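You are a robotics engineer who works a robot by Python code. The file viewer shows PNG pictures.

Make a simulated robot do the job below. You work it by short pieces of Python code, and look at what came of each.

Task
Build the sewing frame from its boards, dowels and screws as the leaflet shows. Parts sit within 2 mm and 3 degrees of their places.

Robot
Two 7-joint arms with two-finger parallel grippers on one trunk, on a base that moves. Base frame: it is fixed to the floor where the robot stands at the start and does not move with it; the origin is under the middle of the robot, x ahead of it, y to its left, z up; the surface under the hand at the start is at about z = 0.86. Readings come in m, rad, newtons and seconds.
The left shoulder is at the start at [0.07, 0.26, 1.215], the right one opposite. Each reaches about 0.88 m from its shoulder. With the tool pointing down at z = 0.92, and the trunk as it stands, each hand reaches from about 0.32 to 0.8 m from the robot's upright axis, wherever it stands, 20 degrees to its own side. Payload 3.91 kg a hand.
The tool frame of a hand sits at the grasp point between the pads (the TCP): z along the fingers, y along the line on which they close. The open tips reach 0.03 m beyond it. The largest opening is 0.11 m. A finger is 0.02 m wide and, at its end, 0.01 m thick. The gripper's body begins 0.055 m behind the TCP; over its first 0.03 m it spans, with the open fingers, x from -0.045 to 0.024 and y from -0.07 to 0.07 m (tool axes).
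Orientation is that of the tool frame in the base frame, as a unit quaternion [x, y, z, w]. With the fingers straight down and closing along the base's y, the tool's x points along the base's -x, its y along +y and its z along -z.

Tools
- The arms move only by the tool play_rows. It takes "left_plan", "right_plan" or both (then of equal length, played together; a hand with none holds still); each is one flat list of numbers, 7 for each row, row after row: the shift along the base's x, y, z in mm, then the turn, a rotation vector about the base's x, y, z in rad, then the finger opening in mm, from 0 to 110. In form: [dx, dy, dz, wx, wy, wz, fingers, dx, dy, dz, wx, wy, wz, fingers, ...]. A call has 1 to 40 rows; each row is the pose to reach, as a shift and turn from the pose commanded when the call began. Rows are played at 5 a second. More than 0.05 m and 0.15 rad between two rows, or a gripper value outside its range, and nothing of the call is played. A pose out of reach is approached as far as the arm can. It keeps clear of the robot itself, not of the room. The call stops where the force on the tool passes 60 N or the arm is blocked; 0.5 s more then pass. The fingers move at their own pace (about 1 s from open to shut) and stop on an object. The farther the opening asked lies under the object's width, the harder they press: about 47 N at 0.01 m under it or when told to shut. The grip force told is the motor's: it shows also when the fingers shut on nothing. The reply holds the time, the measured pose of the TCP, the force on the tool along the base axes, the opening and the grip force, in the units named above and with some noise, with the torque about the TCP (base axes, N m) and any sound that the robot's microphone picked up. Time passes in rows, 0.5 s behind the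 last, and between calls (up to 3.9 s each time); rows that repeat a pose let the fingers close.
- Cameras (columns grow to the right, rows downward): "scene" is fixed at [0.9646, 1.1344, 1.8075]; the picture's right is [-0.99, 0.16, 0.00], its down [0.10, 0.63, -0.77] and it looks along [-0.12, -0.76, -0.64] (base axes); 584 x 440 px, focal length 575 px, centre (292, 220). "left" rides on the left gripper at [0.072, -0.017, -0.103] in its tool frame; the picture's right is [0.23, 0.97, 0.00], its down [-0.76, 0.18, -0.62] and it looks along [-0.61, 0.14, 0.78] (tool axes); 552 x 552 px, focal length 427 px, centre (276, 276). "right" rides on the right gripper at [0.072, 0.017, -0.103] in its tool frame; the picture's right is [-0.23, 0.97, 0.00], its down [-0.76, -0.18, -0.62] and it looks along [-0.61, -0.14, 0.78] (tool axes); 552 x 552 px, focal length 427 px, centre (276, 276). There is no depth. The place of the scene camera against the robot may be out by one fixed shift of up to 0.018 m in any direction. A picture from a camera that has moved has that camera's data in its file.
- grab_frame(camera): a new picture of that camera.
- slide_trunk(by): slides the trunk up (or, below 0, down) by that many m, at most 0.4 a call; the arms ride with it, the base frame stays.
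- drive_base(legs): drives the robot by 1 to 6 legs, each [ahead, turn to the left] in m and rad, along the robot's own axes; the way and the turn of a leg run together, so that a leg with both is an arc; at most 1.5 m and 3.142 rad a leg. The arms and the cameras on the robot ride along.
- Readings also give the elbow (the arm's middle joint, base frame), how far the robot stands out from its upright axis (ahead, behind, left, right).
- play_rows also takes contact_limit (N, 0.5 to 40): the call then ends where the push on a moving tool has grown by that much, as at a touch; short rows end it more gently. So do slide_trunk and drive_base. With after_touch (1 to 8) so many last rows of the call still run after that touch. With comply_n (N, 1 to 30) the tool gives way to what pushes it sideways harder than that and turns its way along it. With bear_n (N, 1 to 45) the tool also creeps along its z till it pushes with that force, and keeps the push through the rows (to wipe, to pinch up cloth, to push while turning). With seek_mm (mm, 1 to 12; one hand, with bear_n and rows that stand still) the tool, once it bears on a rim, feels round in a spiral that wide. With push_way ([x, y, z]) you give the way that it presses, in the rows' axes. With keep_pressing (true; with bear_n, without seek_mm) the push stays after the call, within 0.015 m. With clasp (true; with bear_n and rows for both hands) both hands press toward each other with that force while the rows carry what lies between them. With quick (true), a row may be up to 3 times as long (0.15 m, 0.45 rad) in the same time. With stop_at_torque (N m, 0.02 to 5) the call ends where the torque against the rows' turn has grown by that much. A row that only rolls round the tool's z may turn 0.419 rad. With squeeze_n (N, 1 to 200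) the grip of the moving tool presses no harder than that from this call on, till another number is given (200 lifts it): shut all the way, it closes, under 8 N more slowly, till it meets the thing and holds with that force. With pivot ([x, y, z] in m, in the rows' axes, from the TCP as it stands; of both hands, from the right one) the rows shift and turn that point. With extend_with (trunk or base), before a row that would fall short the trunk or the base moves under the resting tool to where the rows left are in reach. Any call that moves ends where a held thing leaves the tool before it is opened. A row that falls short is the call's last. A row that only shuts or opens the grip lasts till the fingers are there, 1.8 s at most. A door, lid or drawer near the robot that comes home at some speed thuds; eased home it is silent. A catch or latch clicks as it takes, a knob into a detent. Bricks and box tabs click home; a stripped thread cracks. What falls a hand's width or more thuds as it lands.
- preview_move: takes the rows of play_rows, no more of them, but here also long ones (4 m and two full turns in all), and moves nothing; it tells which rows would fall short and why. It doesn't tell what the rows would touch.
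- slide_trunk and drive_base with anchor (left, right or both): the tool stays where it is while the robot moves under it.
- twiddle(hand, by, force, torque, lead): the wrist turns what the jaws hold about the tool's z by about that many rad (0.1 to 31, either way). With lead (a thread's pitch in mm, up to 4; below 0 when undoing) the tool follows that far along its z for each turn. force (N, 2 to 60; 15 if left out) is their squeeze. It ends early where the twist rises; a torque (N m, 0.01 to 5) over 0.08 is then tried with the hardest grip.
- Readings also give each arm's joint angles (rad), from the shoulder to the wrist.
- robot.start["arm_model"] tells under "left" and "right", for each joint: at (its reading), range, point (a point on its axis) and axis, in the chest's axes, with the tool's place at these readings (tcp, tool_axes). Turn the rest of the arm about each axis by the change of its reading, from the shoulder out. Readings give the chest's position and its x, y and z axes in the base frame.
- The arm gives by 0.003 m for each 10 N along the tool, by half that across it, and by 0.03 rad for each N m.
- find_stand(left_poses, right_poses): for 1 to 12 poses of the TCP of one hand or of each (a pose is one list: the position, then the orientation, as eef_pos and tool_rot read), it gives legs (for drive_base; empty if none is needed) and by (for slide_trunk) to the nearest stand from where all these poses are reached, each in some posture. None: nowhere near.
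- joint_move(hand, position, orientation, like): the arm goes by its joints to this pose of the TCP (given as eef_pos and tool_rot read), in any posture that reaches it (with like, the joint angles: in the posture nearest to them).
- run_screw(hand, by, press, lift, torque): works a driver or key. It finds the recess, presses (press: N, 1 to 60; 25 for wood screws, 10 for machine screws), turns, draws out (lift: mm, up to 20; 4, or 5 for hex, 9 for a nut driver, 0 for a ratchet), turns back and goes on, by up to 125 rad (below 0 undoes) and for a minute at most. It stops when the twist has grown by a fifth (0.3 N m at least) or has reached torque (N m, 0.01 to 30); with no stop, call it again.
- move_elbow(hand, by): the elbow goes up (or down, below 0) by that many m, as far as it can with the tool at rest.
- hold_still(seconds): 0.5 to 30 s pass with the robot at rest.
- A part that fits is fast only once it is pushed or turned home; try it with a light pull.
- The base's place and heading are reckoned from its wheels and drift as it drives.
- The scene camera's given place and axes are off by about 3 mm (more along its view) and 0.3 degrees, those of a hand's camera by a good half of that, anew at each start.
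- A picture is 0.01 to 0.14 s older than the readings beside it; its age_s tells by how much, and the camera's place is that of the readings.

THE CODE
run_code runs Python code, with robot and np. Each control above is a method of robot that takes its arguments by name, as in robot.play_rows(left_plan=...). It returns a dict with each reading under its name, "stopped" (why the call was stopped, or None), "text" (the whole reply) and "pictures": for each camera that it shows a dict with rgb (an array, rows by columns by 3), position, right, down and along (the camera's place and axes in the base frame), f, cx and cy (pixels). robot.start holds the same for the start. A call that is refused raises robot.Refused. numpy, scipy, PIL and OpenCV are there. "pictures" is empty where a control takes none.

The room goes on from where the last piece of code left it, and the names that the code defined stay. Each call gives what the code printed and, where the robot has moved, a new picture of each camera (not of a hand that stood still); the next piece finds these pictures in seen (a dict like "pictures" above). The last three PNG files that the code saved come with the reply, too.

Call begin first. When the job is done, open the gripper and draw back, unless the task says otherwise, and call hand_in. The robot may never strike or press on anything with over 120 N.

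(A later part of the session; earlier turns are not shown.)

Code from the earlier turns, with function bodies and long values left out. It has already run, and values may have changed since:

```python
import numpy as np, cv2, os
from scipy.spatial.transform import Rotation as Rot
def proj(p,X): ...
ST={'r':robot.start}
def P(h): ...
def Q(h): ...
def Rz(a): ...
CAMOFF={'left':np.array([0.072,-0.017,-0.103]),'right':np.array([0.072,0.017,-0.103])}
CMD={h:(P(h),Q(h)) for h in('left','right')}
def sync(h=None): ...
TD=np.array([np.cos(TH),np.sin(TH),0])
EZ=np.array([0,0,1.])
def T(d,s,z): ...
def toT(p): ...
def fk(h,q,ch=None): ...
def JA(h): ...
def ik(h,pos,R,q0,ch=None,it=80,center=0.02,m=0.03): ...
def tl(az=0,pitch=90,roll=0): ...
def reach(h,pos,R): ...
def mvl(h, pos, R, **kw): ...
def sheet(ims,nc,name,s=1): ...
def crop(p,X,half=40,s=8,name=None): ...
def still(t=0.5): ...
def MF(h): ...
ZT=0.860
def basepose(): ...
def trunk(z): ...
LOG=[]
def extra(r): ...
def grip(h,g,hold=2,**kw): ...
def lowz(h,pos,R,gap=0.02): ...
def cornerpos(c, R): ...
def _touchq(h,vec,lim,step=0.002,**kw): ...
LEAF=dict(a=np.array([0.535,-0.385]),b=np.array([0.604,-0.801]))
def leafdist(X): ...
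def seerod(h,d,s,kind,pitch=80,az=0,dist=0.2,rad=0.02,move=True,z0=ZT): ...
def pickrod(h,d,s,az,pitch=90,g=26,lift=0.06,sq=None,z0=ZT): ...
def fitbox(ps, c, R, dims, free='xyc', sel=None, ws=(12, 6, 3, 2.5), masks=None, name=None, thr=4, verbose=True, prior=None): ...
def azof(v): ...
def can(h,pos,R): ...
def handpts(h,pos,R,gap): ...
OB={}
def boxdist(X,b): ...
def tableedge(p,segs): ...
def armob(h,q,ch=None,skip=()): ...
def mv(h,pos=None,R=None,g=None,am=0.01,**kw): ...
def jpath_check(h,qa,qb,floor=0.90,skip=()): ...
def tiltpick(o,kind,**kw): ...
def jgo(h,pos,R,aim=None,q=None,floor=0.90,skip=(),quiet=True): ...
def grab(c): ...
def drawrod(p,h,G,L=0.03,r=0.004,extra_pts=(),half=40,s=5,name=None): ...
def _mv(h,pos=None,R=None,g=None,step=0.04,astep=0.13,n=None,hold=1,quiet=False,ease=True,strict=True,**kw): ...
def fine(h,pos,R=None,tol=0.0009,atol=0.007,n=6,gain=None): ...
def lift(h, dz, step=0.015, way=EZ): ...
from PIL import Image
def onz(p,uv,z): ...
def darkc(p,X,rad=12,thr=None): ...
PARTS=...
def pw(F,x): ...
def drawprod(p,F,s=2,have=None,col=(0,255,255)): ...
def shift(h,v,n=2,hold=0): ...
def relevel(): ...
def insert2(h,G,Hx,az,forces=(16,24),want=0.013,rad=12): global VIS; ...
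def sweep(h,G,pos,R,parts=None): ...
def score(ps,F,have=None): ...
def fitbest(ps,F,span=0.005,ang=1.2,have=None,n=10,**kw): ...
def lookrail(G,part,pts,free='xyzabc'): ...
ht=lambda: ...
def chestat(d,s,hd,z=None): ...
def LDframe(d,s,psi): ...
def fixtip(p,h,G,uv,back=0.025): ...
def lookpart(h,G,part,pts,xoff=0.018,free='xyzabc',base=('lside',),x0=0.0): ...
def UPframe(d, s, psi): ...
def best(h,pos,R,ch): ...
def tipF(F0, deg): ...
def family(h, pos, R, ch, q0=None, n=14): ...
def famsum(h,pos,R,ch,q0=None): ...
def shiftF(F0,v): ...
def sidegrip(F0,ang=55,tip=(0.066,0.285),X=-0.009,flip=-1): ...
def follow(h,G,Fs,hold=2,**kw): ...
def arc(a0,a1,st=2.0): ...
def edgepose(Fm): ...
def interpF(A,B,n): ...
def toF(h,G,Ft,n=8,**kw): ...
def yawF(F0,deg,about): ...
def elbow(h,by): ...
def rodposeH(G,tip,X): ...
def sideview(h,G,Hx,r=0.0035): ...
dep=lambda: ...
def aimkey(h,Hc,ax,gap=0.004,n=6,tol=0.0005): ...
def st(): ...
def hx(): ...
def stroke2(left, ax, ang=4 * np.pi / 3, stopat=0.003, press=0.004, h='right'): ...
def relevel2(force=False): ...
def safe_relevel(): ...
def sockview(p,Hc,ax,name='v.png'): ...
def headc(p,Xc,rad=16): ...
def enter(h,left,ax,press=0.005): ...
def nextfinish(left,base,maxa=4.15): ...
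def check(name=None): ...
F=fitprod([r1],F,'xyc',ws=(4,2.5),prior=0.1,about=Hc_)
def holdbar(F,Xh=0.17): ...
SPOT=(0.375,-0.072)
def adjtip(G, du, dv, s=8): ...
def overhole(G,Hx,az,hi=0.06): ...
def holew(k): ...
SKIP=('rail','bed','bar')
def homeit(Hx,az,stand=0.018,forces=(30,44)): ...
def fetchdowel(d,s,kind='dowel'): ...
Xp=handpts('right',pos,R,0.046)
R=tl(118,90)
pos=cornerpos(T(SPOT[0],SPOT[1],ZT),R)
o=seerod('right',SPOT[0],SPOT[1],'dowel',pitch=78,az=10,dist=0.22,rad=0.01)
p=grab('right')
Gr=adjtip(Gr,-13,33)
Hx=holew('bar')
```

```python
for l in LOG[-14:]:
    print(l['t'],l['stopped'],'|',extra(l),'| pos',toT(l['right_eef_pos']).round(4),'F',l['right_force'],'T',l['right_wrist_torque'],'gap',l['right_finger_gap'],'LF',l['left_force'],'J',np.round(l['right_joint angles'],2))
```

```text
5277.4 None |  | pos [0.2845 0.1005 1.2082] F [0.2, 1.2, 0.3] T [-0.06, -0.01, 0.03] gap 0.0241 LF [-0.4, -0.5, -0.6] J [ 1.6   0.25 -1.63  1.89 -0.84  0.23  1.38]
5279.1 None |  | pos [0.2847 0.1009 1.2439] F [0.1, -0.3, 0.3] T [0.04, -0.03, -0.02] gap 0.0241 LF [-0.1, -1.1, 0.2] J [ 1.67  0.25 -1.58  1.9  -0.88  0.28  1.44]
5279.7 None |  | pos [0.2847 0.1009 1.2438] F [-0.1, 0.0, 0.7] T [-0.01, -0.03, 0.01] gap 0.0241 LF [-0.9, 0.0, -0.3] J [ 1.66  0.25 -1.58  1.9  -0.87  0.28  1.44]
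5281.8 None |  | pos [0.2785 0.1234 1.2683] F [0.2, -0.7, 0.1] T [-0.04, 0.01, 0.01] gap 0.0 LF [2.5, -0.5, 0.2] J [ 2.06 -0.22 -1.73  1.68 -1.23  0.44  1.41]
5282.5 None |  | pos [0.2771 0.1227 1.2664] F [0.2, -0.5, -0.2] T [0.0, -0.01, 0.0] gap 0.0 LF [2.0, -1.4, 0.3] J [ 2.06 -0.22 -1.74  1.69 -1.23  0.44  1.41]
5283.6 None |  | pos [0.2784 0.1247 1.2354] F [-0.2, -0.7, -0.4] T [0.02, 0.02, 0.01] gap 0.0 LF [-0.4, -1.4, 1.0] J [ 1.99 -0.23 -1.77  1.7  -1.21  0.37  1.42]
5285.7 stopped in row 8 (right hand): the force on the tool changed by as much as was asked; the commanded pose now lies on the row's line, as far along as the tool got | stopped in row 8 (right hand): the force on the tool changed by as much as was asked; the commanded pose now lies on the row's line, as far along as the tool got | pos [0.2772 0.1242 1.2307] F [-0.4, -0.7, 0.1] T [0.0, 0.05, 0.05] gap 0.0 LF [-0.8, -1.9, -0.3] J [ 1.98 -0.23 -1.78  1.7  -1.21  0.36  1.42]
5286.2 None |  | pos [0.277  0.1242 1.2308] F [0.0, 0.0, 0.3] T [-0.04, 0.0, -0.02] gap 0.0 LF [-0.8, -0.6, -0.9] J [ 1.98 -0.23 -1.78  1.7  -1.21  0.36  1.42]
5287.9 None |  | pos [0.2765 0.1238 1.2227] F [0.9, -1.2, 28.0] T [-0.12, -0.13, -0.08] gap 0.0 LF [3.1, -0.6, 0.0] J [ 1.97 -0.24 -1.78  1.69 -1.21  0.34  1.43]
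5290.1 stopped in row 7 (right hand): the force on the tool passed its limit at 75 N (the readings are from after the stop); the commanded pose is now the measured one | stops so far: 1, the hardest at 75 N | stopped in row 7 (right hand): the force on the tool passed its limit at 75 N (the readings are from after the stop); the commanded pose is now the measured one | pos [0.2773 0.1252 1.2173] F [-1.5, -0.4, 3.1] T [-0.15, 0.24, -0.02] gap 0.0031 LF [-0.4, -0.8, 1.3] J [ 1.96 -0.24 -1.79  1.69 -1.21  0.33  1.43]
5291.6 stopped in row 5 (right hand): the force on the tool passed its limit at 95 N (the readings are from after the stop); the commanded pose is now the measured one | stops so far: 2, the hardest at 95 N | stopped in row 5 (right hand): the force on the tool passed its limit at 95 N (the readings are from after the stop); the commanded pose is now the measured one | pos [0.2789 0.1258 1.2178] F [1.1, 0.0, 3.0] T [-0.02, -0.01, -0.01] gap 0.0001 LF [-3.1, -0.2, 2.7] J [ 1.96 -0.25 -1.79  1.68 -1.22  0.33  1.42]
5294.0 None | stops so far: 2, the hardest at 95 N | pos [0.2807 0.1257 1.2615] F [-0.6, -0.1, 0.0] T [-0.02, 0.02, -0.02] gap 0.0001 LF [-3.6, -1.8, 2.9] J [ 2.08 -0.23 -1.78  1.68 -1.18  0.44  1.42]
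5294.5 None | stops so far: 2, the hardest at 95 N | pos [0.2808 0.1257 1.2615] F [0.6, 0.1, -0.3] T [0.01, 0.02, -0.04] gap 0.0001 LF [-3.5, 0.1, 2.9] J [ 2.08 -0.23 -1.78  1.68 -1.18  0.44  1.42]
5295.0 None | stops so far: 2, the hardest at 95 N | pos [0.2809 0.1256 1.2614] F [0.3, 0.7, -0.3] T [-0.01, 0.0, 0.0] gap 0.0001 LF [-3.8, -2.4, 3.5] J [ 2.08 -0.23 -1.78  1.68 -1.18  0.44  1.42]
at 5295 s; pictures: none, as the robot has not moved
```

```python
mv('right',T(0.33,-0.05,1.30),tl(20,80),quiet=True,g=100)
mvl('right',T(0.36,-0.13,1.27),tl(65,35),quiet=True); print(JA('right').round(2))
def edgeview(Xc,az,dist=0.24,dz=0.005):
    R=tl(az,-12); cam=Xc-Rz(az-6).apply(TD)*dist+EZ*dz; mvl('right',cam-R.apply(CAMOFF['right']),R,quiet=True,hold=3); return grab('right')
def dowelsheet(p,keys,name):
    ims=[]
    for k in keys:
        X0=holew(k); X0=X0+0; im=np.clip(255*(crop(p,X0+EZ*0.005,26,12)/255.)**0.6,0,255).astype(np.uint8).copy(); u0=proj(p,X0+EZ*0.005)-26
        for dz in (0,0.005,0.010,0.012):
            for dy in np.linspace(-0.008,0.008,9): cv2.circle(im,tuple(int(t) for t in (proj(p,X0+EZ*dz+np.cross(EZ,(X0-p['position'])/np.linalg.norm(X0-p['position']))*dy)-u0)*12),1,(0,255,255) if dz!=0.012 else (255,0,0),-1)
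        ims.append(im)
    sheet(ims,len(ims),name)
p1=edgeview(pw(F,(0.3,0.03,0.045)),62); print(JA('right').round(2)); dowelsheet(p1,['bed','r2','r1'],'v.png')
```

```text
>> stops so far: 2, the hardest at 95 N
>> stops so far: 2, the hardest at 95 N
[ 1.84  1.01 -1.94  2.27 -0.42 -0.07 -1.5 ]
>> stops so far: 2, the hardest at 95 N
[ 0.91  0.65 -1.83  1.73  0.71  0.23 -2.15]
at 5304 s; pictures: scene, right, left, v.png
```

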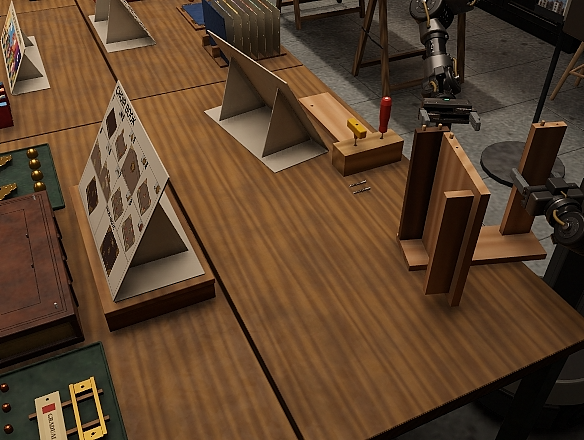

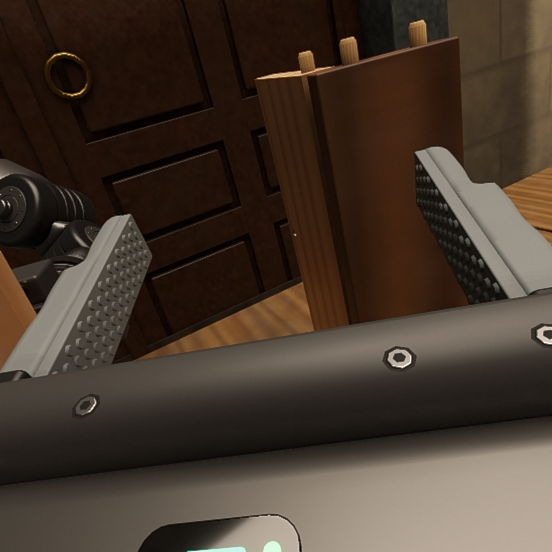

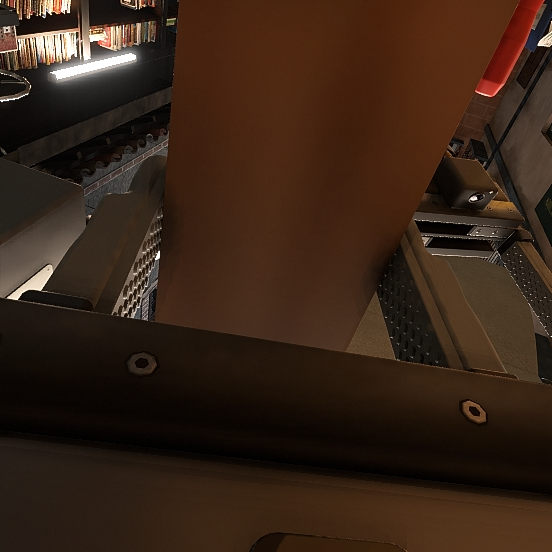

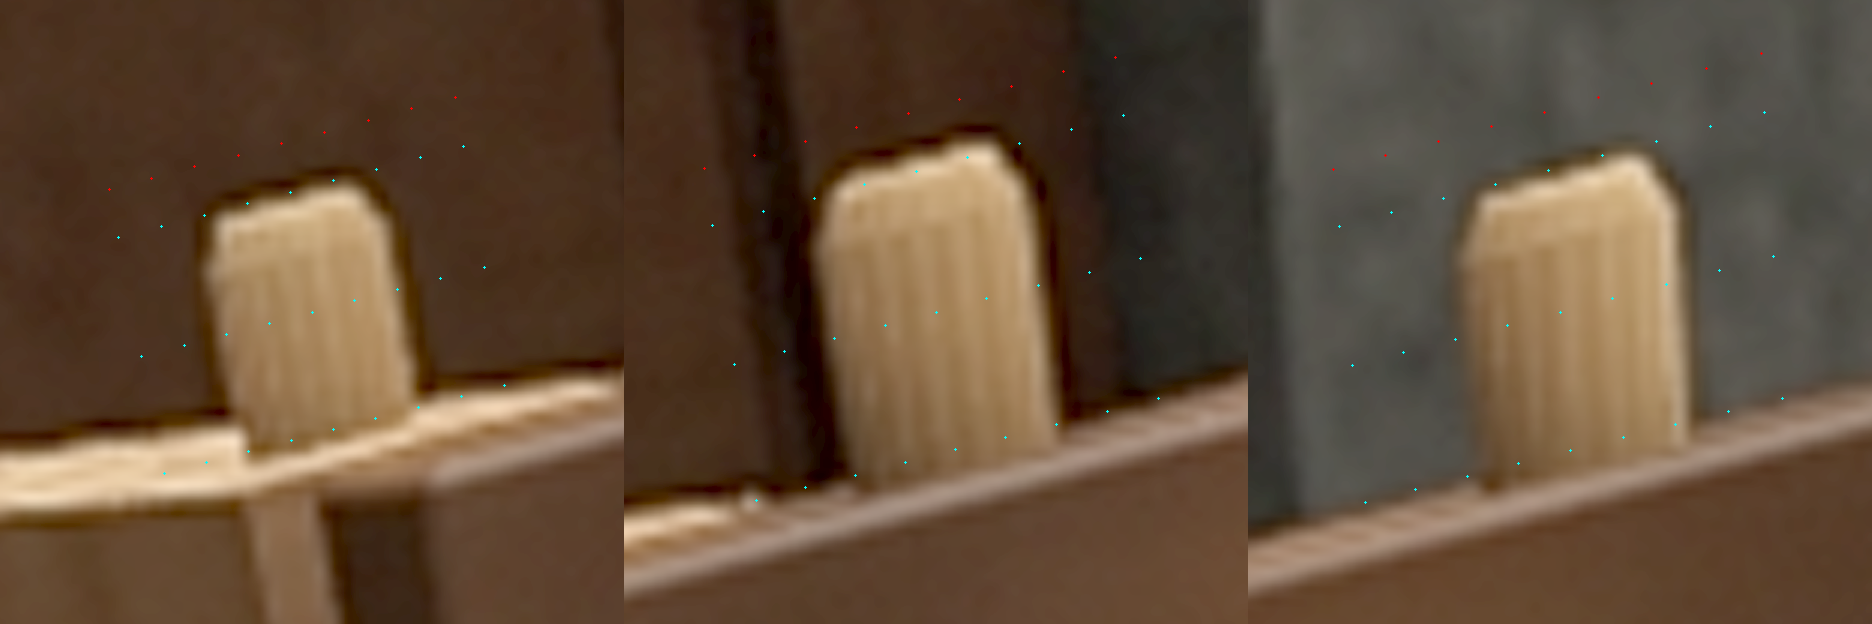

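```python
_extra0=extra
def extra(r):
    return ' | '.join(s for s in _extra0(r).split(' | ') if not s.startswith('stops so far'))
def softpress(h,f,way=-EZ,k=3300.,it=8,row=0.0008,maxstep=0.005):
    log=[]
    for i in range(it):
        cur=-float(np.array(ST['r'][h+'_force'])@way)
        if cur>f-2: break
        d=min(maxstep,(f-cur)/k); shift(h,way*d,n=int(np.ceil(d/row)),hold=2)
        if ST['r']['stopped']: print(ST['r']['stopped']); sync(h); break
        log.append((round(-float(np.array(ST['r'][h+'_force'])@way)),round(float(P(h)[2])*1000,1)))
    return log
mv('right',T(0.38,-0.12,1.27),tl(55,30),quiet=True); mvl('right',T(0.42,-0.05,1.29),tl(10,85),quiet=True,g=0); print(JA('right').round(2))
Hx=holew('r2'); R=tl(-60,90); pos=cornerpos(Hx+EZ*0.0106,R)
mvl('right',pos+EZ*0.035,R,quiet=True,hold=2); mv('right',pos+EZ*0.005,R,quiet=True,hold=3,om=0.003,skip=SKIP); fine('right',pos+EZ*0.005,R,n=2)
_touchq('right',[0,0,-0.012],4,step=0.0008); still(); print('touch',round(P('right')[2]*1000,1))
print(softpress('right',46)); lift('right',0.05)
```

```text
[ 2.12  0.15 -2.    1.63 -1.17  0.43 -0.28]
touch 1218.9
stopped in row 2 (right hand): the force on the tool passed its limit at 86 N (the readings are from after the stop); the commanded pose is now the measured one
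[(10, 1217.3), (22, 1217.2), (31, 1217.4), (42, 1218.5)]
at 5328 s; hardest force stop 86 N; pictures: scene, right, left
```

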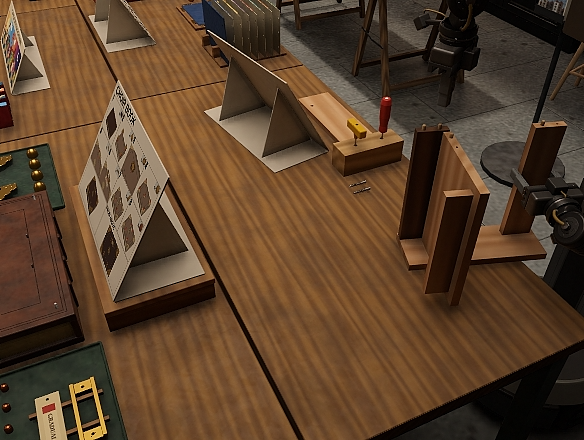

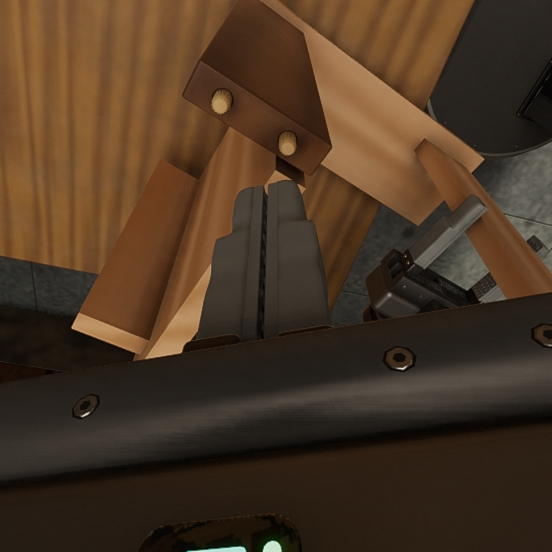

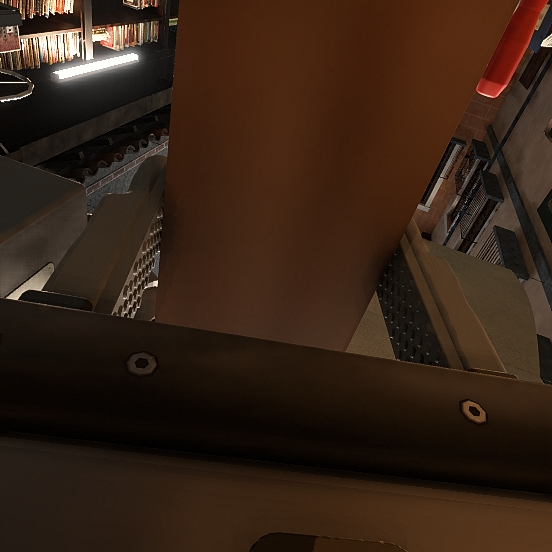

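```python
mv('right',T(0.38,-0.08,1.30),tl(10,80),quiet=True,g=100)
mvl('right',T(0.36,-0.13,1.27),tl(65,35),quiet=True)
p1=edgeview(pw(F,(0.3,0.03,0.045)),62); dowelsheet(p1,['bed','r2','r1'],'v.png')
mv('right',CMD['right'][0]-Rz(62).apply(TD)*0.04,quiet=True)
p2=edgeview(pw(F,(0.3,0.029,0.268)),80); dowelsheet(p2,['bar'],'k.png'); print(JA('right').round(2))
```

```text
[ 0.91  0.68 -2.09  2.07  0.68  0.29 -2.42]
at 5341 s; pictures: scene, right, left, v.png, k.png
```

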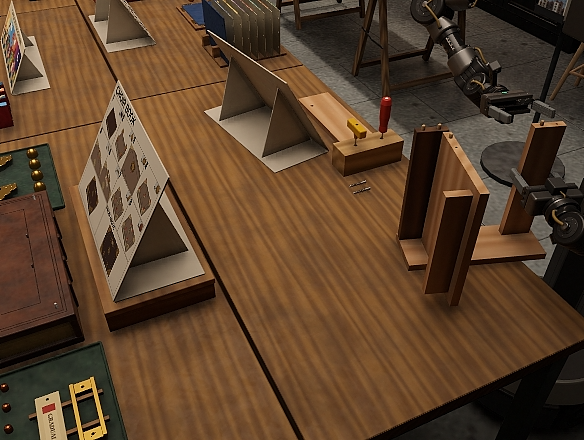

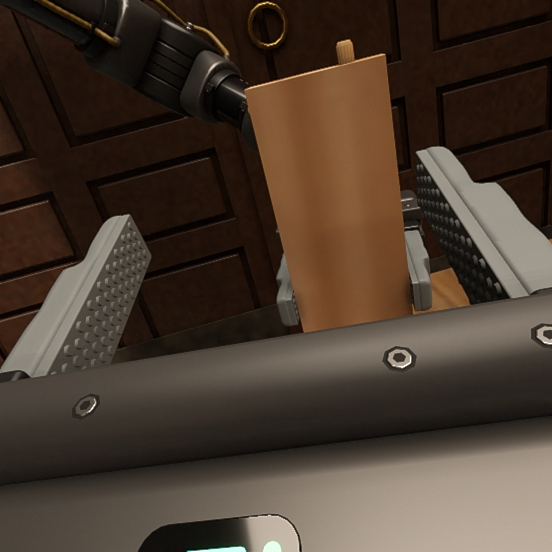

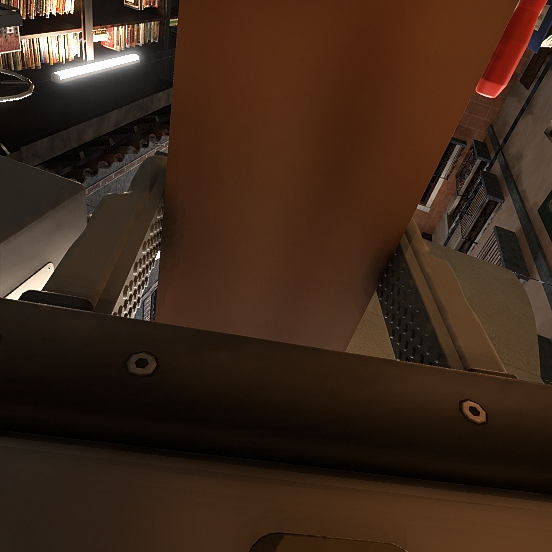

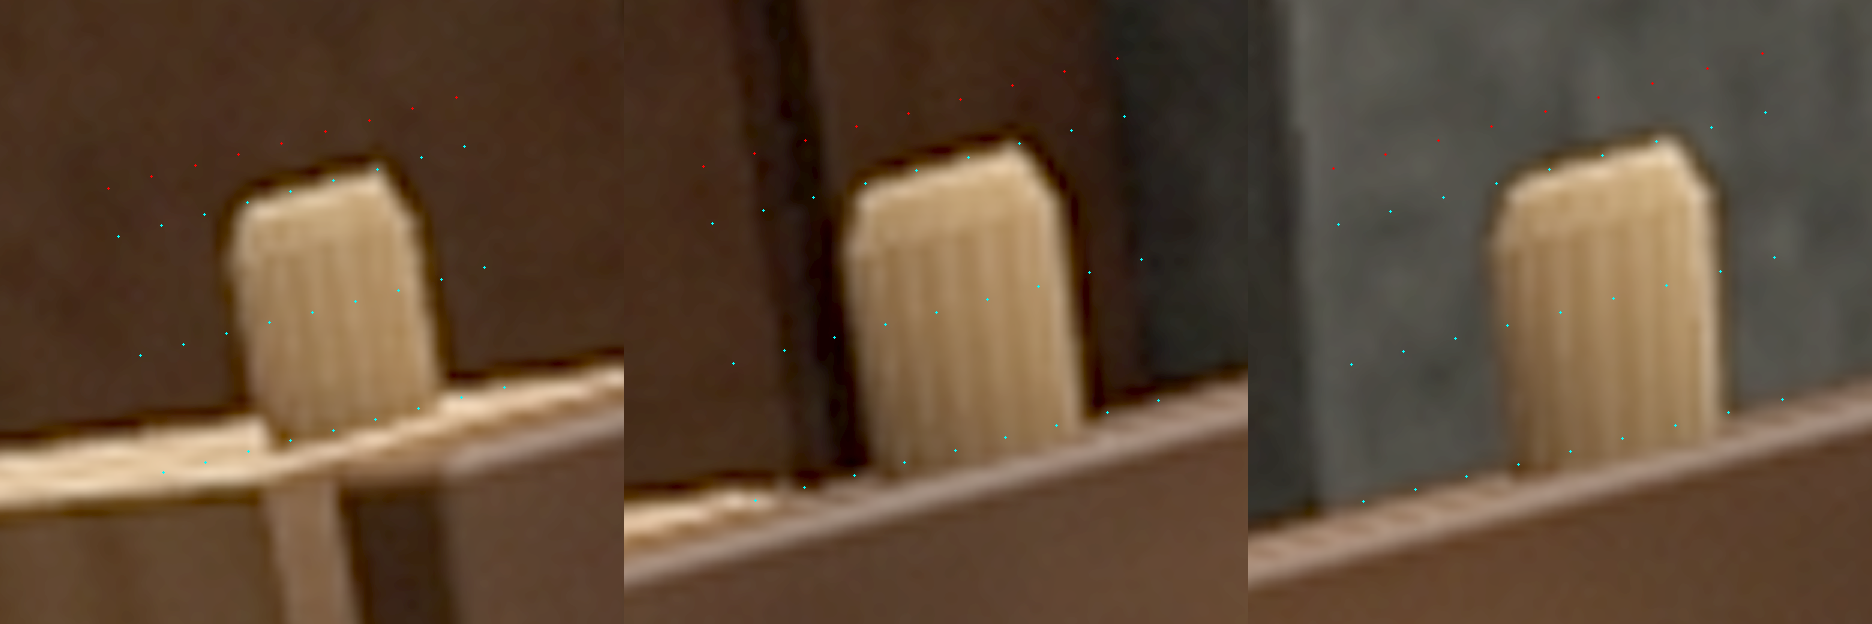

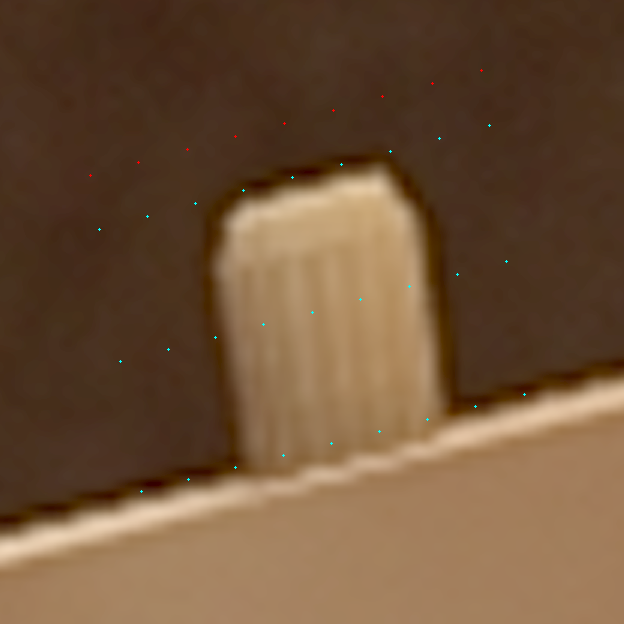

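```python
sync('left'); grip('left',100,hold=3); still(); sync('left')
_mv('left',CMD['left'][0]+F[1].apply([0,0.10,0]),step=0.025,quiet=True,hold=1)
print(can('left',T(0.17,0.50,1.17),tl(-30,10,-90)))
mvl('left',T(0.20,0.38,1.12),tl(-70,5,-130),quiet=True,g=50); print(JA('left').round(2))
mvl('left',T(0.25,0.48,1.22),tl(-20,10,-90),quiet=True); print(JA('left').round(2),toT(ST['r']['left_elbow']))
mv('right',T(0.30,-0.10,1.22),tl(65,20),quiet=True); mvl('right',T(0.38,-0.22,1.28),tl(0,80),quiet=True); print(JA('right').round(2))
print(LEAF, ST['r']['stands out'])
```

```text
(True, 'every row is in reach')
[ 0.42  1.52 -1.5   2.    0.37  0.8  -0.05]
[ 0.47  1.78 -1.67  2.37  0.92  0.01 -0.55] [-0.077   0.6711  1.4637]
[ 2.25  0.58 -2.17  2.05 -1.11  0.24 -0.18]
{'a': array([ 0.5142, -0.3888]), 'b': array([ 0.5832, -0.8048])} [0.585, 0.284, 0.706, 0.524]
at 5355 s; pictures: scene, right, left
```

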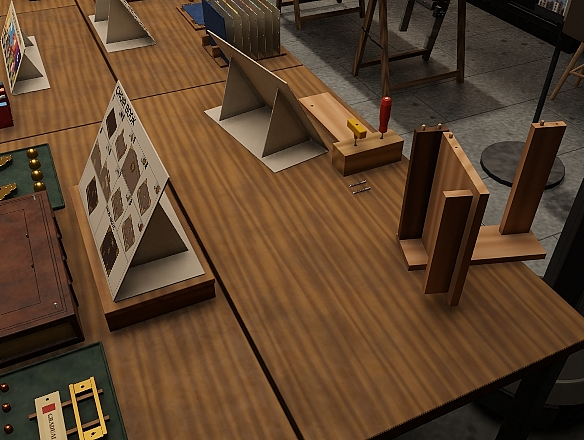

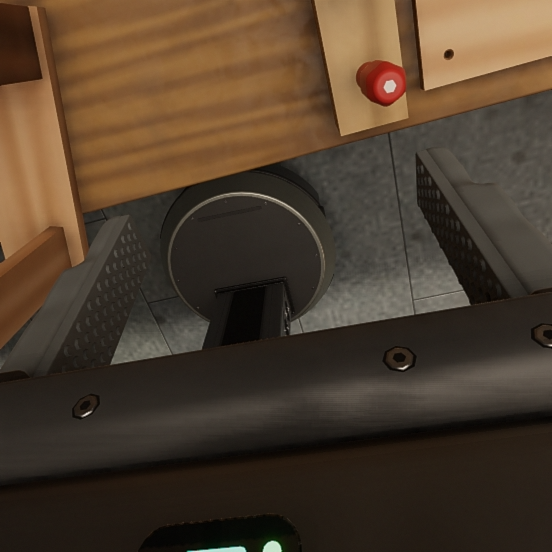

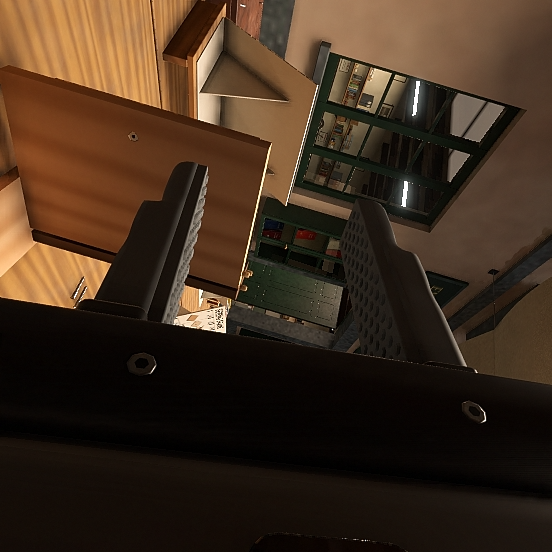

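```python
mv('right',T(0.36,-0.40,1.27),tl(-10,70),quiet=True,g=100); mv('right',T(0.36,-0.50,1.10),tl(0,62),quiet=True,hold=3); print(JA('right').round(2))
r1=grab('right'); dS=(0.1125,0.33,0.018)
cS,RS,_=fitbox([r1],T(0.40,-0.54,0.869),Rz(15.7),dS,'xyc',ws=(30,16,8,4,2.5),name='v.png'); print(azof(RS.apply([1,0,0])))
try: tableedge(r1,[(-0.42,-0.50),(-0.55,-0.65)])
except Exception as e: print(e)
```

```text
[ 1.83  1.4  -2.2   1.89 -0.75 -0.28 -1.18]
box c [ 0.4174 -0.53    0.869 ] x [0.9994 0.0342 0.    ] dims [112.5 330.   18. ] n 91 med 0.14 inl 1.00
1.9623500770782185
edge at s=0 0.3064 [0.306 0.306 0.306 0.306 0.306 0.307 0.306 0.306 0.307]
at 5360 s; pictures: scene, right, v.png
```

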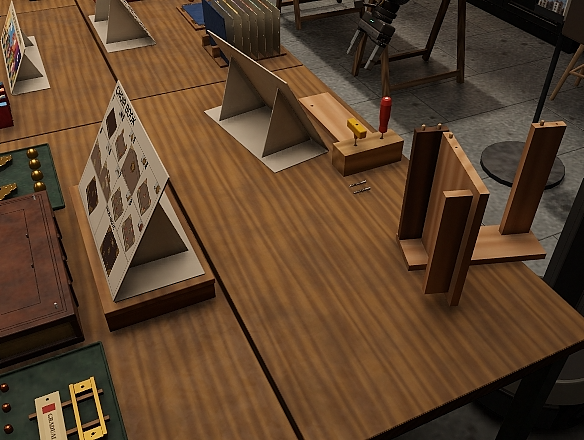

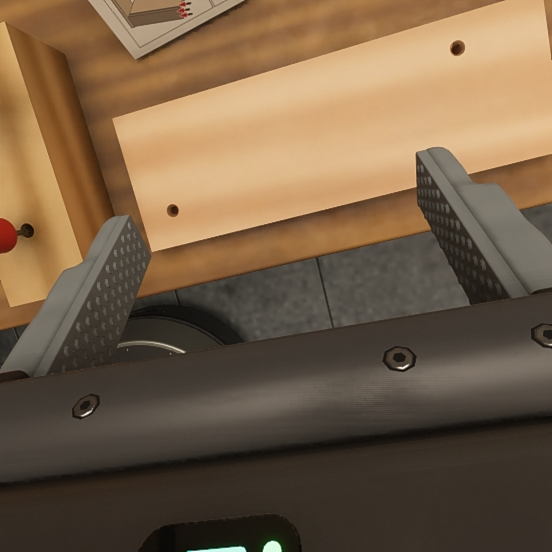

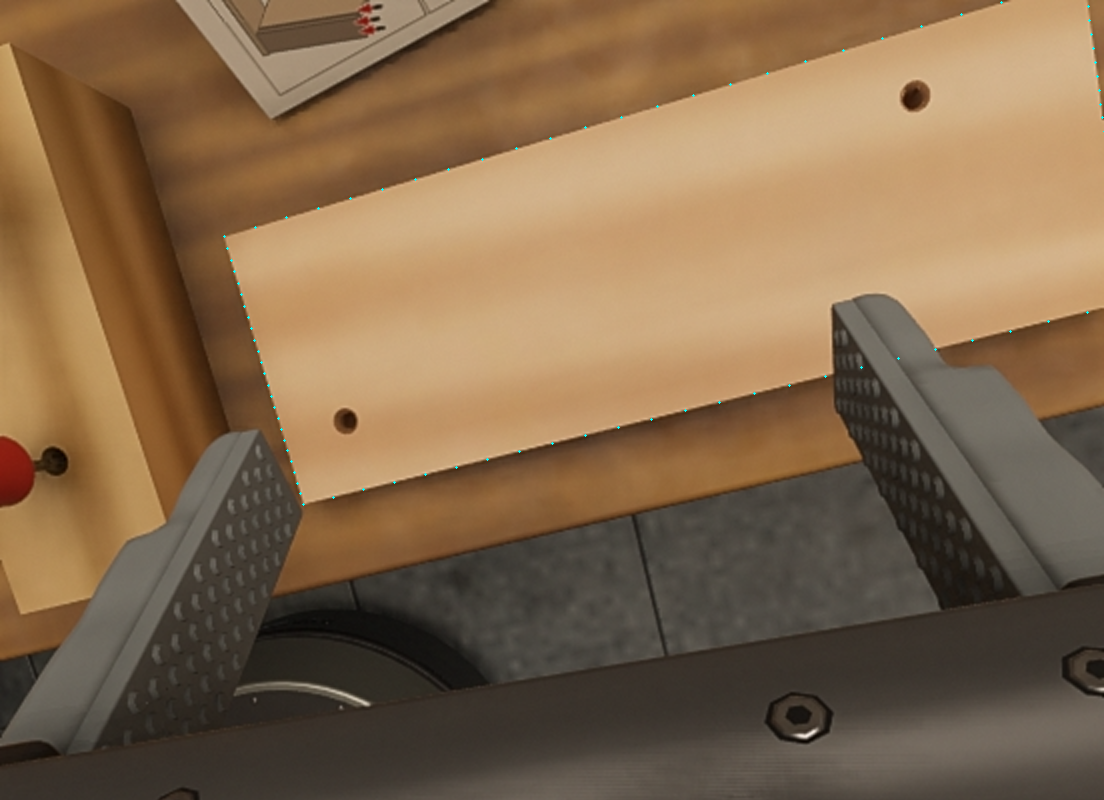

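```python
mv('right',T(0.38,-0.52,1.14),tl(2,78),quiet=True,g=90); trunk(1.32)
u=RS.apply([1,0,0]); R=tl(2,78); back=cS+u*0.05625; back[2]=ZT+0.005
pa=cornerpos(back+u*0.012,R); pb=cornerpos(back+u*(0.003-0.074),R)
print(reach('right',pa,R),reach('right',pb,R),leafdist(handpts('right',pa,R,0.09)).min(),leafdist(handpts('right',pa+EZ*0.05,R,0.09)).min(),can('right',pa+EZ*0.04,R))
mv('right',pa+EZ*0.05,R,quiet=True); mv('right',pa+EZ*0.022,quiet=True,floor=0.865,hold=2); print(JA('right').round(2))
r=_touchq('right',[0,0,-0.022],3,step=0.003); assert not r['stopped']
r=_touchq('right',pb-CMD['right'][0],10,step=0.003); print(r['stopped'],toT(MF('right')).round(1),(toT(P('right')-pb)*1000).round(1))
shift('right',u*0.005,n=1); _mv('right',CMD['right'][0]+EZ*0.05,quiet=True)
mv('right',T(0.32,-0.51,1.08),tl(0,66),quiet=True,hold=3,g=100); r1=grab('right')
cS,RS,_=fitbox([r1],cS-u*0.074,RS,dS,'xyc',ws=(16,8,4,2.5),name='v.png'); print(azof(RS.apply([1,0,0])))
```

```text
True True 0.02609103426043126 0.04884996786035536 (True, 'every row is in reach')
[ 1.48  0.81 -2.1   0.91 -0.83  0.26 -1.35]
stopped in row 11 (right hand): the force on the tool changed by as much as was asked; the commanded pose now lies on the row's line, as far along as the tool got [ 0.2 -0.8 -0.3] [58.  3. -1.]
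box c [ 0.3491 -0.5323  0.869 ] x [0.9997 0.0233 0.    ] dims [112.5 330.   18. ] n 17 med 0.22 inl 0.94
1.337726279883609
at 5376 s; pictures: scene, right, left, v.png
```

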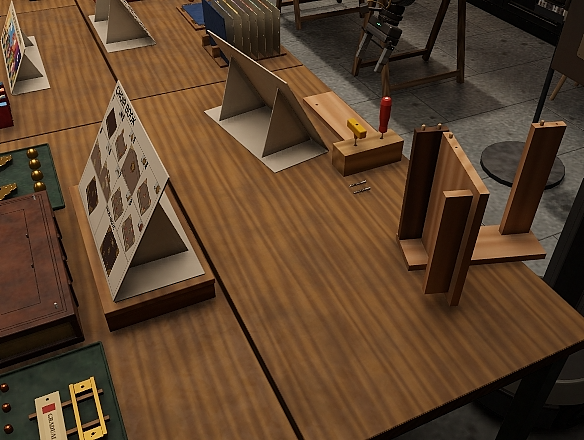

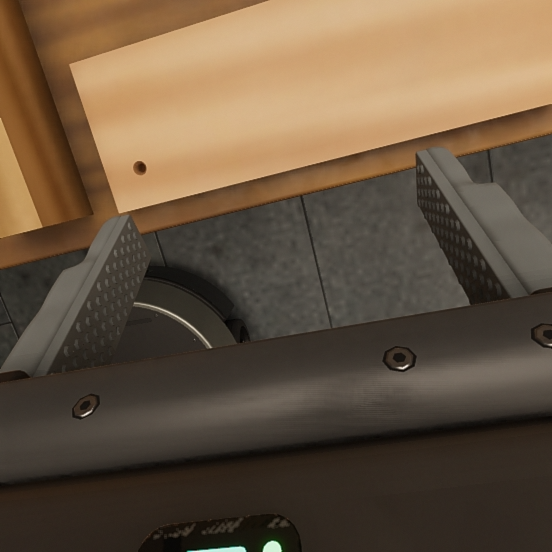

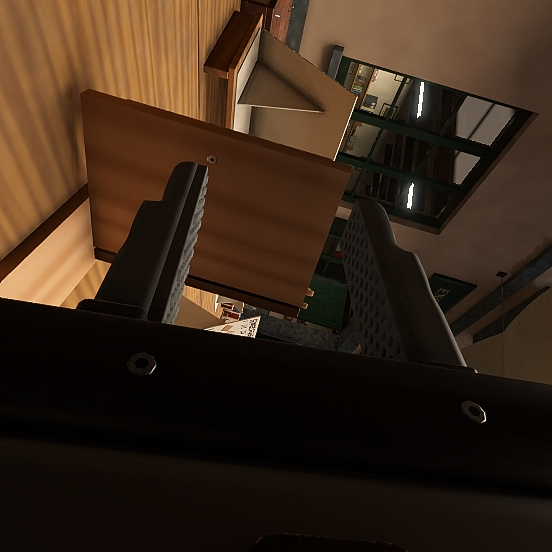

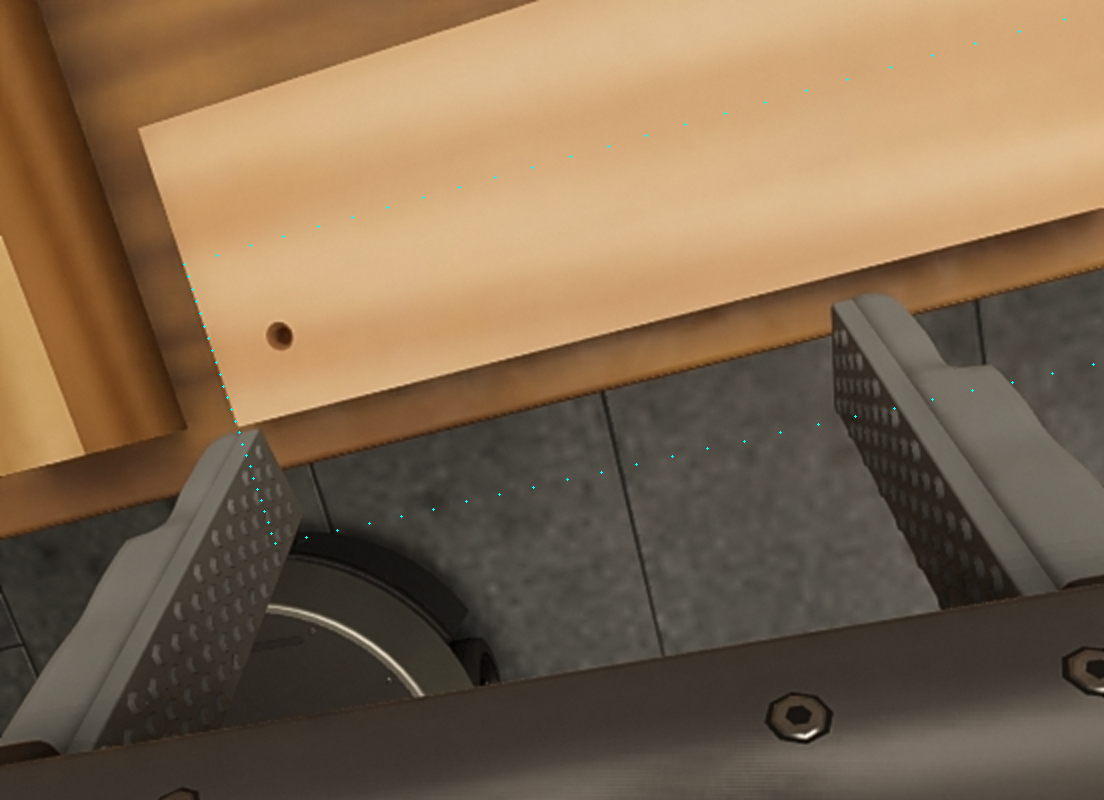

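```python
cS,RS,_=fitbox([r1],T(0.401,-0.531,0.869),RS,dS,'xyc',ws=(16,8,4,2.5)); print(azof(RS.apply([1,0,0])))
u=Rz(2).apply(TD); R=tl(2,87); back=cS+RS.apply([0.05625,0,0]); back[2]=ZT+0.006; need=toT(cS)[0]-0.343
pa=cornerpos(back+u*0.009,R); pb=cornerpos(back+u*(0.0006-need),R)
print(need,reach('right',pa,R),leafdist(handpts('right',pa,R,0.09)).min(),can('right',pa+EZ*0.04,R))
mv('right',pa+EZ*0.05,R,quiet=True,g=90); mv('right',pa+EZ*0.022,quiet=True,floor=0.865,hold=2); print(JA('right').round(2))
r=_touchq('right',[0,0,-0.022],3,step=0.003); assert not r['stopped']
for k in (0.33,0.66,1):
    r=_touchq('right',pa+(pb-pa)*k-CMD['right'][0],16,step=0.003); print(r['stopped'],toT(r['right_force']).round(1),(toT(P('right')-pb)*1000).round(1))
    if r['stopped']: break
shift('right',u*0.005,n=1); _mv('right',CMD['right'][0]+EZ*0.05,quiet=True); rem=(P('right')-pb)@u-0.005
mv('right',T(0.33,-0.52,1.12),tl(0,64),quiet=True,hold=3,g=100); r1=grab('right')
cS,RS,_=fitbox([r1],cS-u*(need-max(0,rem)),RS,dS,'xyc',ws=(16,8,4,2.5),name='v.png'); print(azof(RS.apply([1,0,0])))
```

```text
box c [ 0.3995 -0.5308  0.869 ] x [0.9995 0.0324 0.    ] dims [112.5 330.   18. ] n 76 med 0.05 inl 1.00
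1.857030723785015
0.05648378602376947 True 0.04532492077584706 (True, 'every row is in reach')
[ 1.44  0.7  -2.12  0.69 -1.01  0.4  -1.47]
None [2.8 0.9 1.6] [45.4  0.9 -1.3]
None [2.3 0.3 0.8] [23.6 -0.7 -0.4]
None [1.9 1.6 0.1] [ 1.7 -1.7 -2.3]
box c [ 0.3447 -0.5332  0.869 ] x [0.9994 0.0358 0.    ] dims [112.5 330.   18. ] n 94 med 0.13 inl 1.00
2.0506682877115305
at 5392 s; pictures: scene, right, v.png
```

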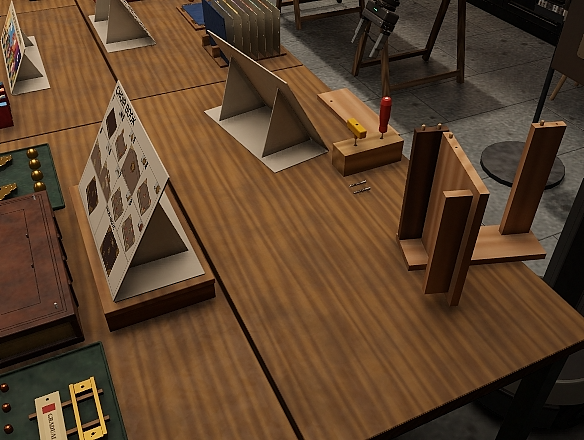

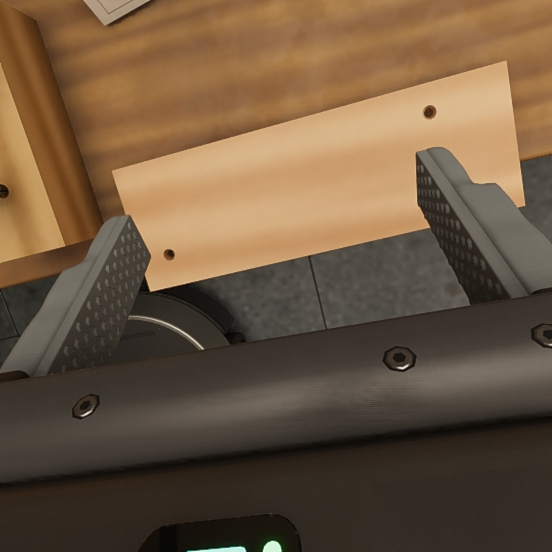

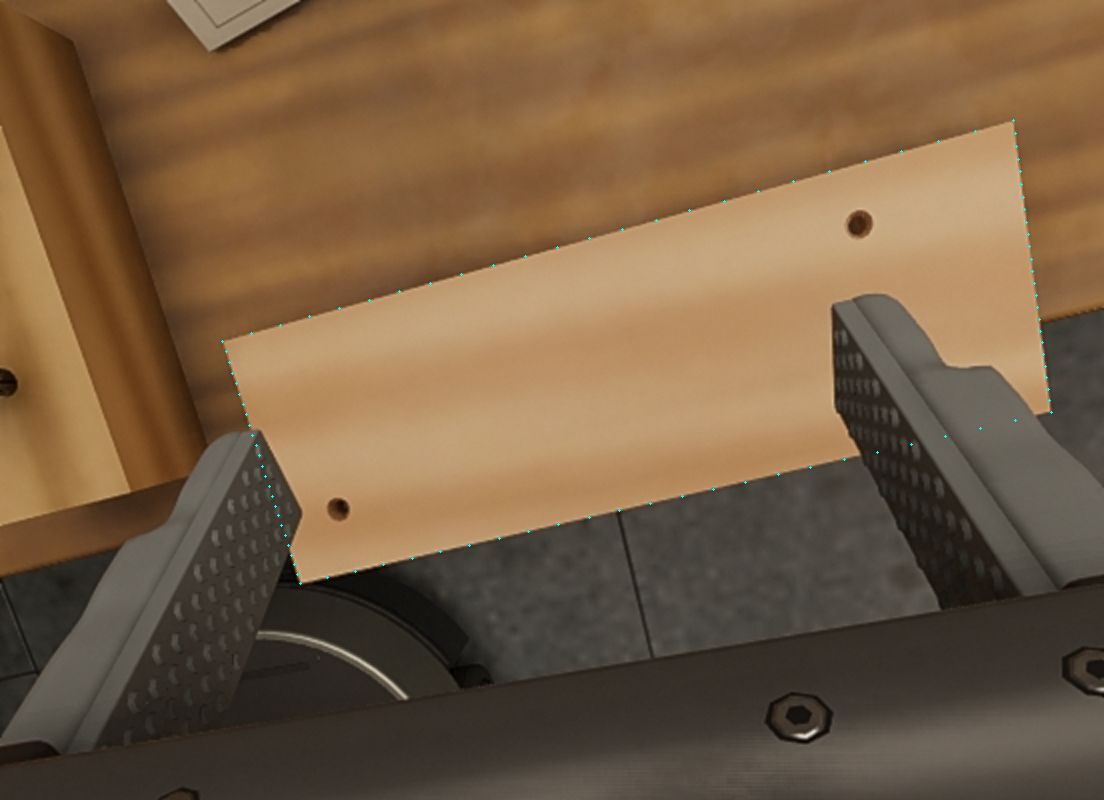

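```python
Ys=RS.apply([1,0,0]); Rsd=Rot.from_matrix(np.c_[EZ,Ys,np.cross(EZ,Ys)]); Fs=(cS-Rsd.apply(PARTS['rside'][0]),Rsd)
for v in ((0.029,0.302),(0.0903,0.061)):
    X0=pw(Fs,(0.318,)+v); print((Rsd.inv().apply(onz(r1,darkc(r1,X0,10),X0[2])-X0)*1000).round(1))
gl=(0.309,0.0005,0.155)
for ro in (90,-90):
    print('roll',ro,'cam side Z',(Rsd.inv()*tl(2,0,ro)).apply([1,0,0]).round(1))
    for cz in (1.32,1.42):
        ch=chestat(*basepose(),cz)
        print('  pre ',cz,famsum('right',pw(Fs,gl)-Ys*0.05,tl(2,0,ro),ch)); print('  pick',cz,famsum('right',pw(Fs,gl),tl(2,0,ro),ch))
    print('  up  ',famsum('right',pw(Fs,gl)+EZ*0.25+TD*0.04,tl(2,0,ro),ch))
    print('  put ',famsum('right',pw(F,gl),tl(74.4,0,ro),ch))
```

```text
[ 0.   1.2 -0.3]
[0.  0.6 0.2]
roll 90 cam side Z [ 0. -0. -1.]
  pre  1.32 best 0.77 [-0.37  0.37  0.72  1.34 -0.69  0.54 -1.34] elbow z 0.99 ok z 0.96..1.10
  pick 1.32 best 0.84 [-0.3   0.44  0.56  1.31 -0.51  0.52 -1.26] elbow z 0.99 ok z 0.96..1.10
  pre  1.42 best 0.84 [-0.26  0.53  0.11  0.87 -0.01  0.94 -1.04] elbow z 1.10 ok z 1.08..1.12
  pick 1.42 best 0.75 [-0.13  0.55  0.01  0.79  0.04  0.91 -1.  ] elbow z 1.10 ok z 1.08..1.12
  up   best 0.77 [-0.27  0.46  0.75  1.75 -0.64  0.12 -1.  ] elbow z 1.10 ok z 1.06..1.34
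  put  best 0.68 [ 0.46  0.29 -0.56  1.84 -0.76 -0.03 -0.87] elbow z 1.10 ok z 1.08..1.36
roll -90 cam side Z [0. 0. 1.]
  pre  1.32 best 0.76 [-0.39  0.39  0.67  1.35 -0.61  0.56  1.84] elbow z 0.99 ok z 0.96..1.09
  pick 1.32 best 0.84 [-0.31  0.45  0.53  1.31 -0.48  0.53  1.9 ] elbow z 0.99 ok z 0.96..1.09
  pre  1.42 best 0.84 [-0.26  0.53  0.11  0.87 -0.02  0.94  2.1 ] elbow z 1.10 ok z 1.09..1.12
  pick 1.42 best 0.75 [-0.13  0.54  0.07  0.79 -0.07  0.91  2.06] elbow z 1.09 ok z 1.09..1.12
  up   best 0.77 [-0.27  0.46  0.75  1.75 -0.64  0.12  2.14] elbow z 1.10 ok z 1.06..1.34
  put  best 0.67 [ 0.48  0.32 -0.62  1.84 -0.7  -0.02  2.29] elbow z 1.11 ok z 1.08..1.35
at 5392 s; pictures: none, as the robot has not moved
```

```python
OB['rside']=(cS,Rsd,np.array(PARTS['rside'][1]))
Rg=tl(azof(Ys),0,90); pg=pw(Fs,gl)
way2=[(T(0.30,-0.56,1.08),tl(-5,35,40)),(T(0.24,-0.56,0.98),tl(0,8,85)),(pg-Ys*0.06+EZ*0.04,Rg)]
q=JA('right')
for pos,R in way2:
    q,e=ik('right',pos,R,q,center=0.0,it=60); print(q.round(2),round(e,4),armob('right',q),toT(fk('right',q)[2][3]).round(2))
for pos,R in way2:
    mvl('right',pos,R,quiet=True,g=50); print(JA('right').round(2),toT(ST['r']['right_elbow']).round(2))
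mv('right',pg-Ys*0.06,Rg,quiet=True,floor=0.7,hold=3); print(fine('right',pg-Ys*0.06,Rg,n=3))
r1=grab('right'); Image.fromarray(drawprod(r1,Fs,have=['rside'])).save('v.png')
```

```text
[ 1.84  1.88 -2.12  2.09 -0.37 -0.35 -0.89] 0.0 (0.283, 'red') [-0.14 -0.59  1.28]
[ 2.45  2.54 -2.54  1.82 -0.25  0.21 -0.91] 0.0004 (0.22, 'rside') [-0.23 -0.45  1.08]
[ 2.58  2.54 -2.54  1.46 -0.46  0.58 -1.02] 0.0744 (0.207, 'rside') [-0.2  -0.45  1.06]
[ 2.01  1.92 -2.22  2.09 -0.44 -0.36 -0.92] [-0.15 -0.59  1.26]
[ 2.44  2.53 -2.57  1.8  -0.21  0.23 -0.91] [-0.23 -0.45  1.09]
Traceback (most recent call last):
  File "code20", line 8, in mvl
    for i in range(1,k+1): r=mv(h,p0+(np.array(pos)-p0)*i/k,Rot.from_rotvec(w*i/k)*R0,**kw)
                             ~~^^^^^^^^^^^^^^^^^^^^^^^^^^^^^^^^^^^^^^^^^^^^^^^^^^^^^^^^^^^^
  File "code99", line 18, in mv
    return _mv_ob(h,pos,R,g,**kw)
  File "code69", line 35, in mv
    return _mv_pre(h,pos,R,g,**kw)
  File "code65", line 8, in mv
    if not ok: raise Bad('preview: '+t)
               ^^^^^^^^^^^^^^^^^^^^^^^^
Bad: preview: right hand would fall short: row 1, 2 (row 1: joint 2, 3 at its end (1 is at the shoulder); short by 0.025 m and 0.052 rad; another posture of the arm reaches the last pose; with extend_with the robot looks for a place from which the rows are in reach)
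at 5396 s; pictures: scene, right
```

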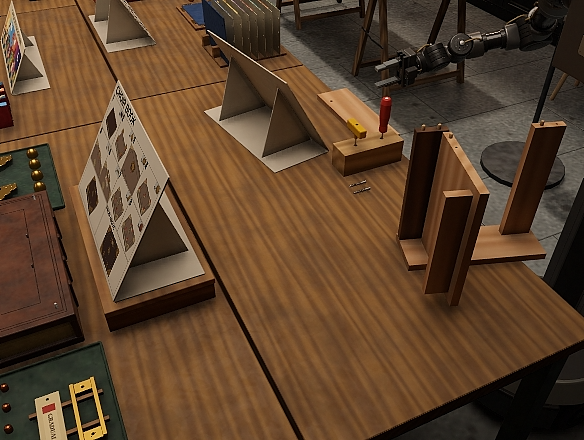

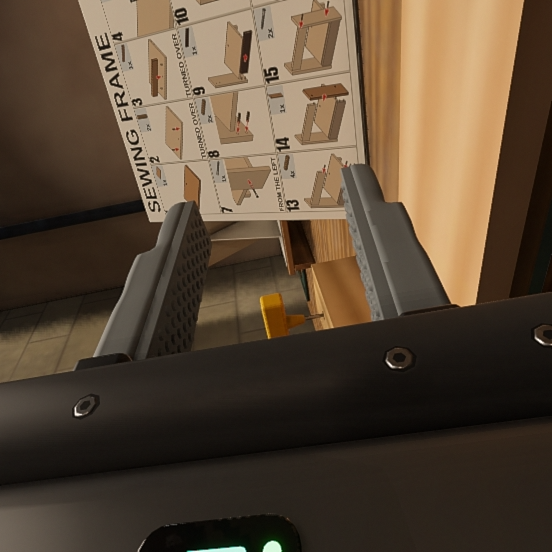

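```python
pos,R=T(0.20,-0.55,1.00),tl(2,0,90)
qb,e=ik('right',pos,R,np.array([-0.5,0.5,0.3,1.9,-0.3,0.1,-1.1]),center=0.005,it=100); qa=JA('right'); print(qb.round(2),e,jpath_check('right',qa,qb))
for f in np.linspace(0,1,9):
    p_,R_,pts,_=fk('right',qa+(qb-qa)*f); print(toT(p_).round(2),toT(R_[:,2]).round(1),'elbow',toT(pts[3]).round(2))
sc=grab('scene'); print('sign base',toT(onz(sc,(522,165),0.02)))
```

```text
[-0.71  0.46  0.74  1.82 -0.36  0.41 -0.9 ] 2.2858463688928992e-12 {'floor': 0.094, 'leaf': 0.136, 'ob': 0.026, 'hand': 0.737, 'arm': 0.113}
[ 0.24 -0.56  0.98] [ 1.  -0.  -0.1] elbow [-0.23 -0.45  1.08]
[ 0.21 -0.67  1.1 ] [ 1.  -0.  -0.2] elbow [-0.25 -0.53  1.21]
[ 0.28 -0.65  1.21] [ 1.   0.1 -0.3] elbow [-0.19 -0.58  1.31]
[ 0.38 -0.56  1.24] [ 0.9  0.3 -0.3] elbow [-0.09 -0.6   1.35]
[ 0.44 -0.43  1.22] [ 0.8  0.6 -0.3] elbow [-0.01 -0.6   1.31]
[ 0.45 -0.35  1.19] [ 0.7  0.7 -0.1] elbow [ 0.03 -0.58  1.22]
[ 0.43 -0.35  1.14] [0.7 0.7 0.1] elbow [-0.01 -0.54  1.12]
[ 0.36 -0.43  1.07] [0.9 0.4 0.1] elbow [-0.11 -0.48  1.06]
[ 0.2  -0.55  1.  ] [1. 0. 0.] elbow [-0.25 -0.41  1.06]
sign base [-0.9777 -0.9753  0.02  ]
at 5396 s; pictures: none, as the robot has not moved
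```

```python
trunk(1.42); pos=T(0.20,-0.55,1.10)
qb,e=ik('right',pos,R,np.array([-0.5,0.5,0.3,1.9,-0.3,0.1,-1.1]),center=0.0,it=100); qa=JA('right'); print(qb.round(2),e,jpath_check('right',qa,qb))
jgo('right',pos,R,q=qb); print(JA('right').round(2),toT(ST['r']['right_elbow']).round(2))
mv('right',pg-Ys*0.06+EZ*0.05,Rg,quiet=True,floor=0.7); mv('right',pg-Ys*0.06,Rg,quiet=True,floor=0.7,hold=3); print(fine('right',pg-Ys*0.06,Rg,n=3),JA('right').round(2))
r1=grab('right'); Image.fromarray(drawprod(r1,Fs,have=['rside'])).save('v.png')
```

```text
[-0.78  0.53  0.67  1.85 -0.21  0.4  -0.84] 1.0465154111258135e-09 {'floor': 0.187, 'leaf': 0.178, 'ob': 0.072, 'hand': 0.741, 'arm': 0.154}
[-0.78  0.53  0.66  1.85 -0.2   0.4  -0.84] [-0.26 -0.43  1.18]
[ 1.5 -0.1 -0.3] [-0.28  0.51  0.2   0.88 -0.15  0.94 -1.15]
at 5413 s; pictures: scene, right, left, v.png
```

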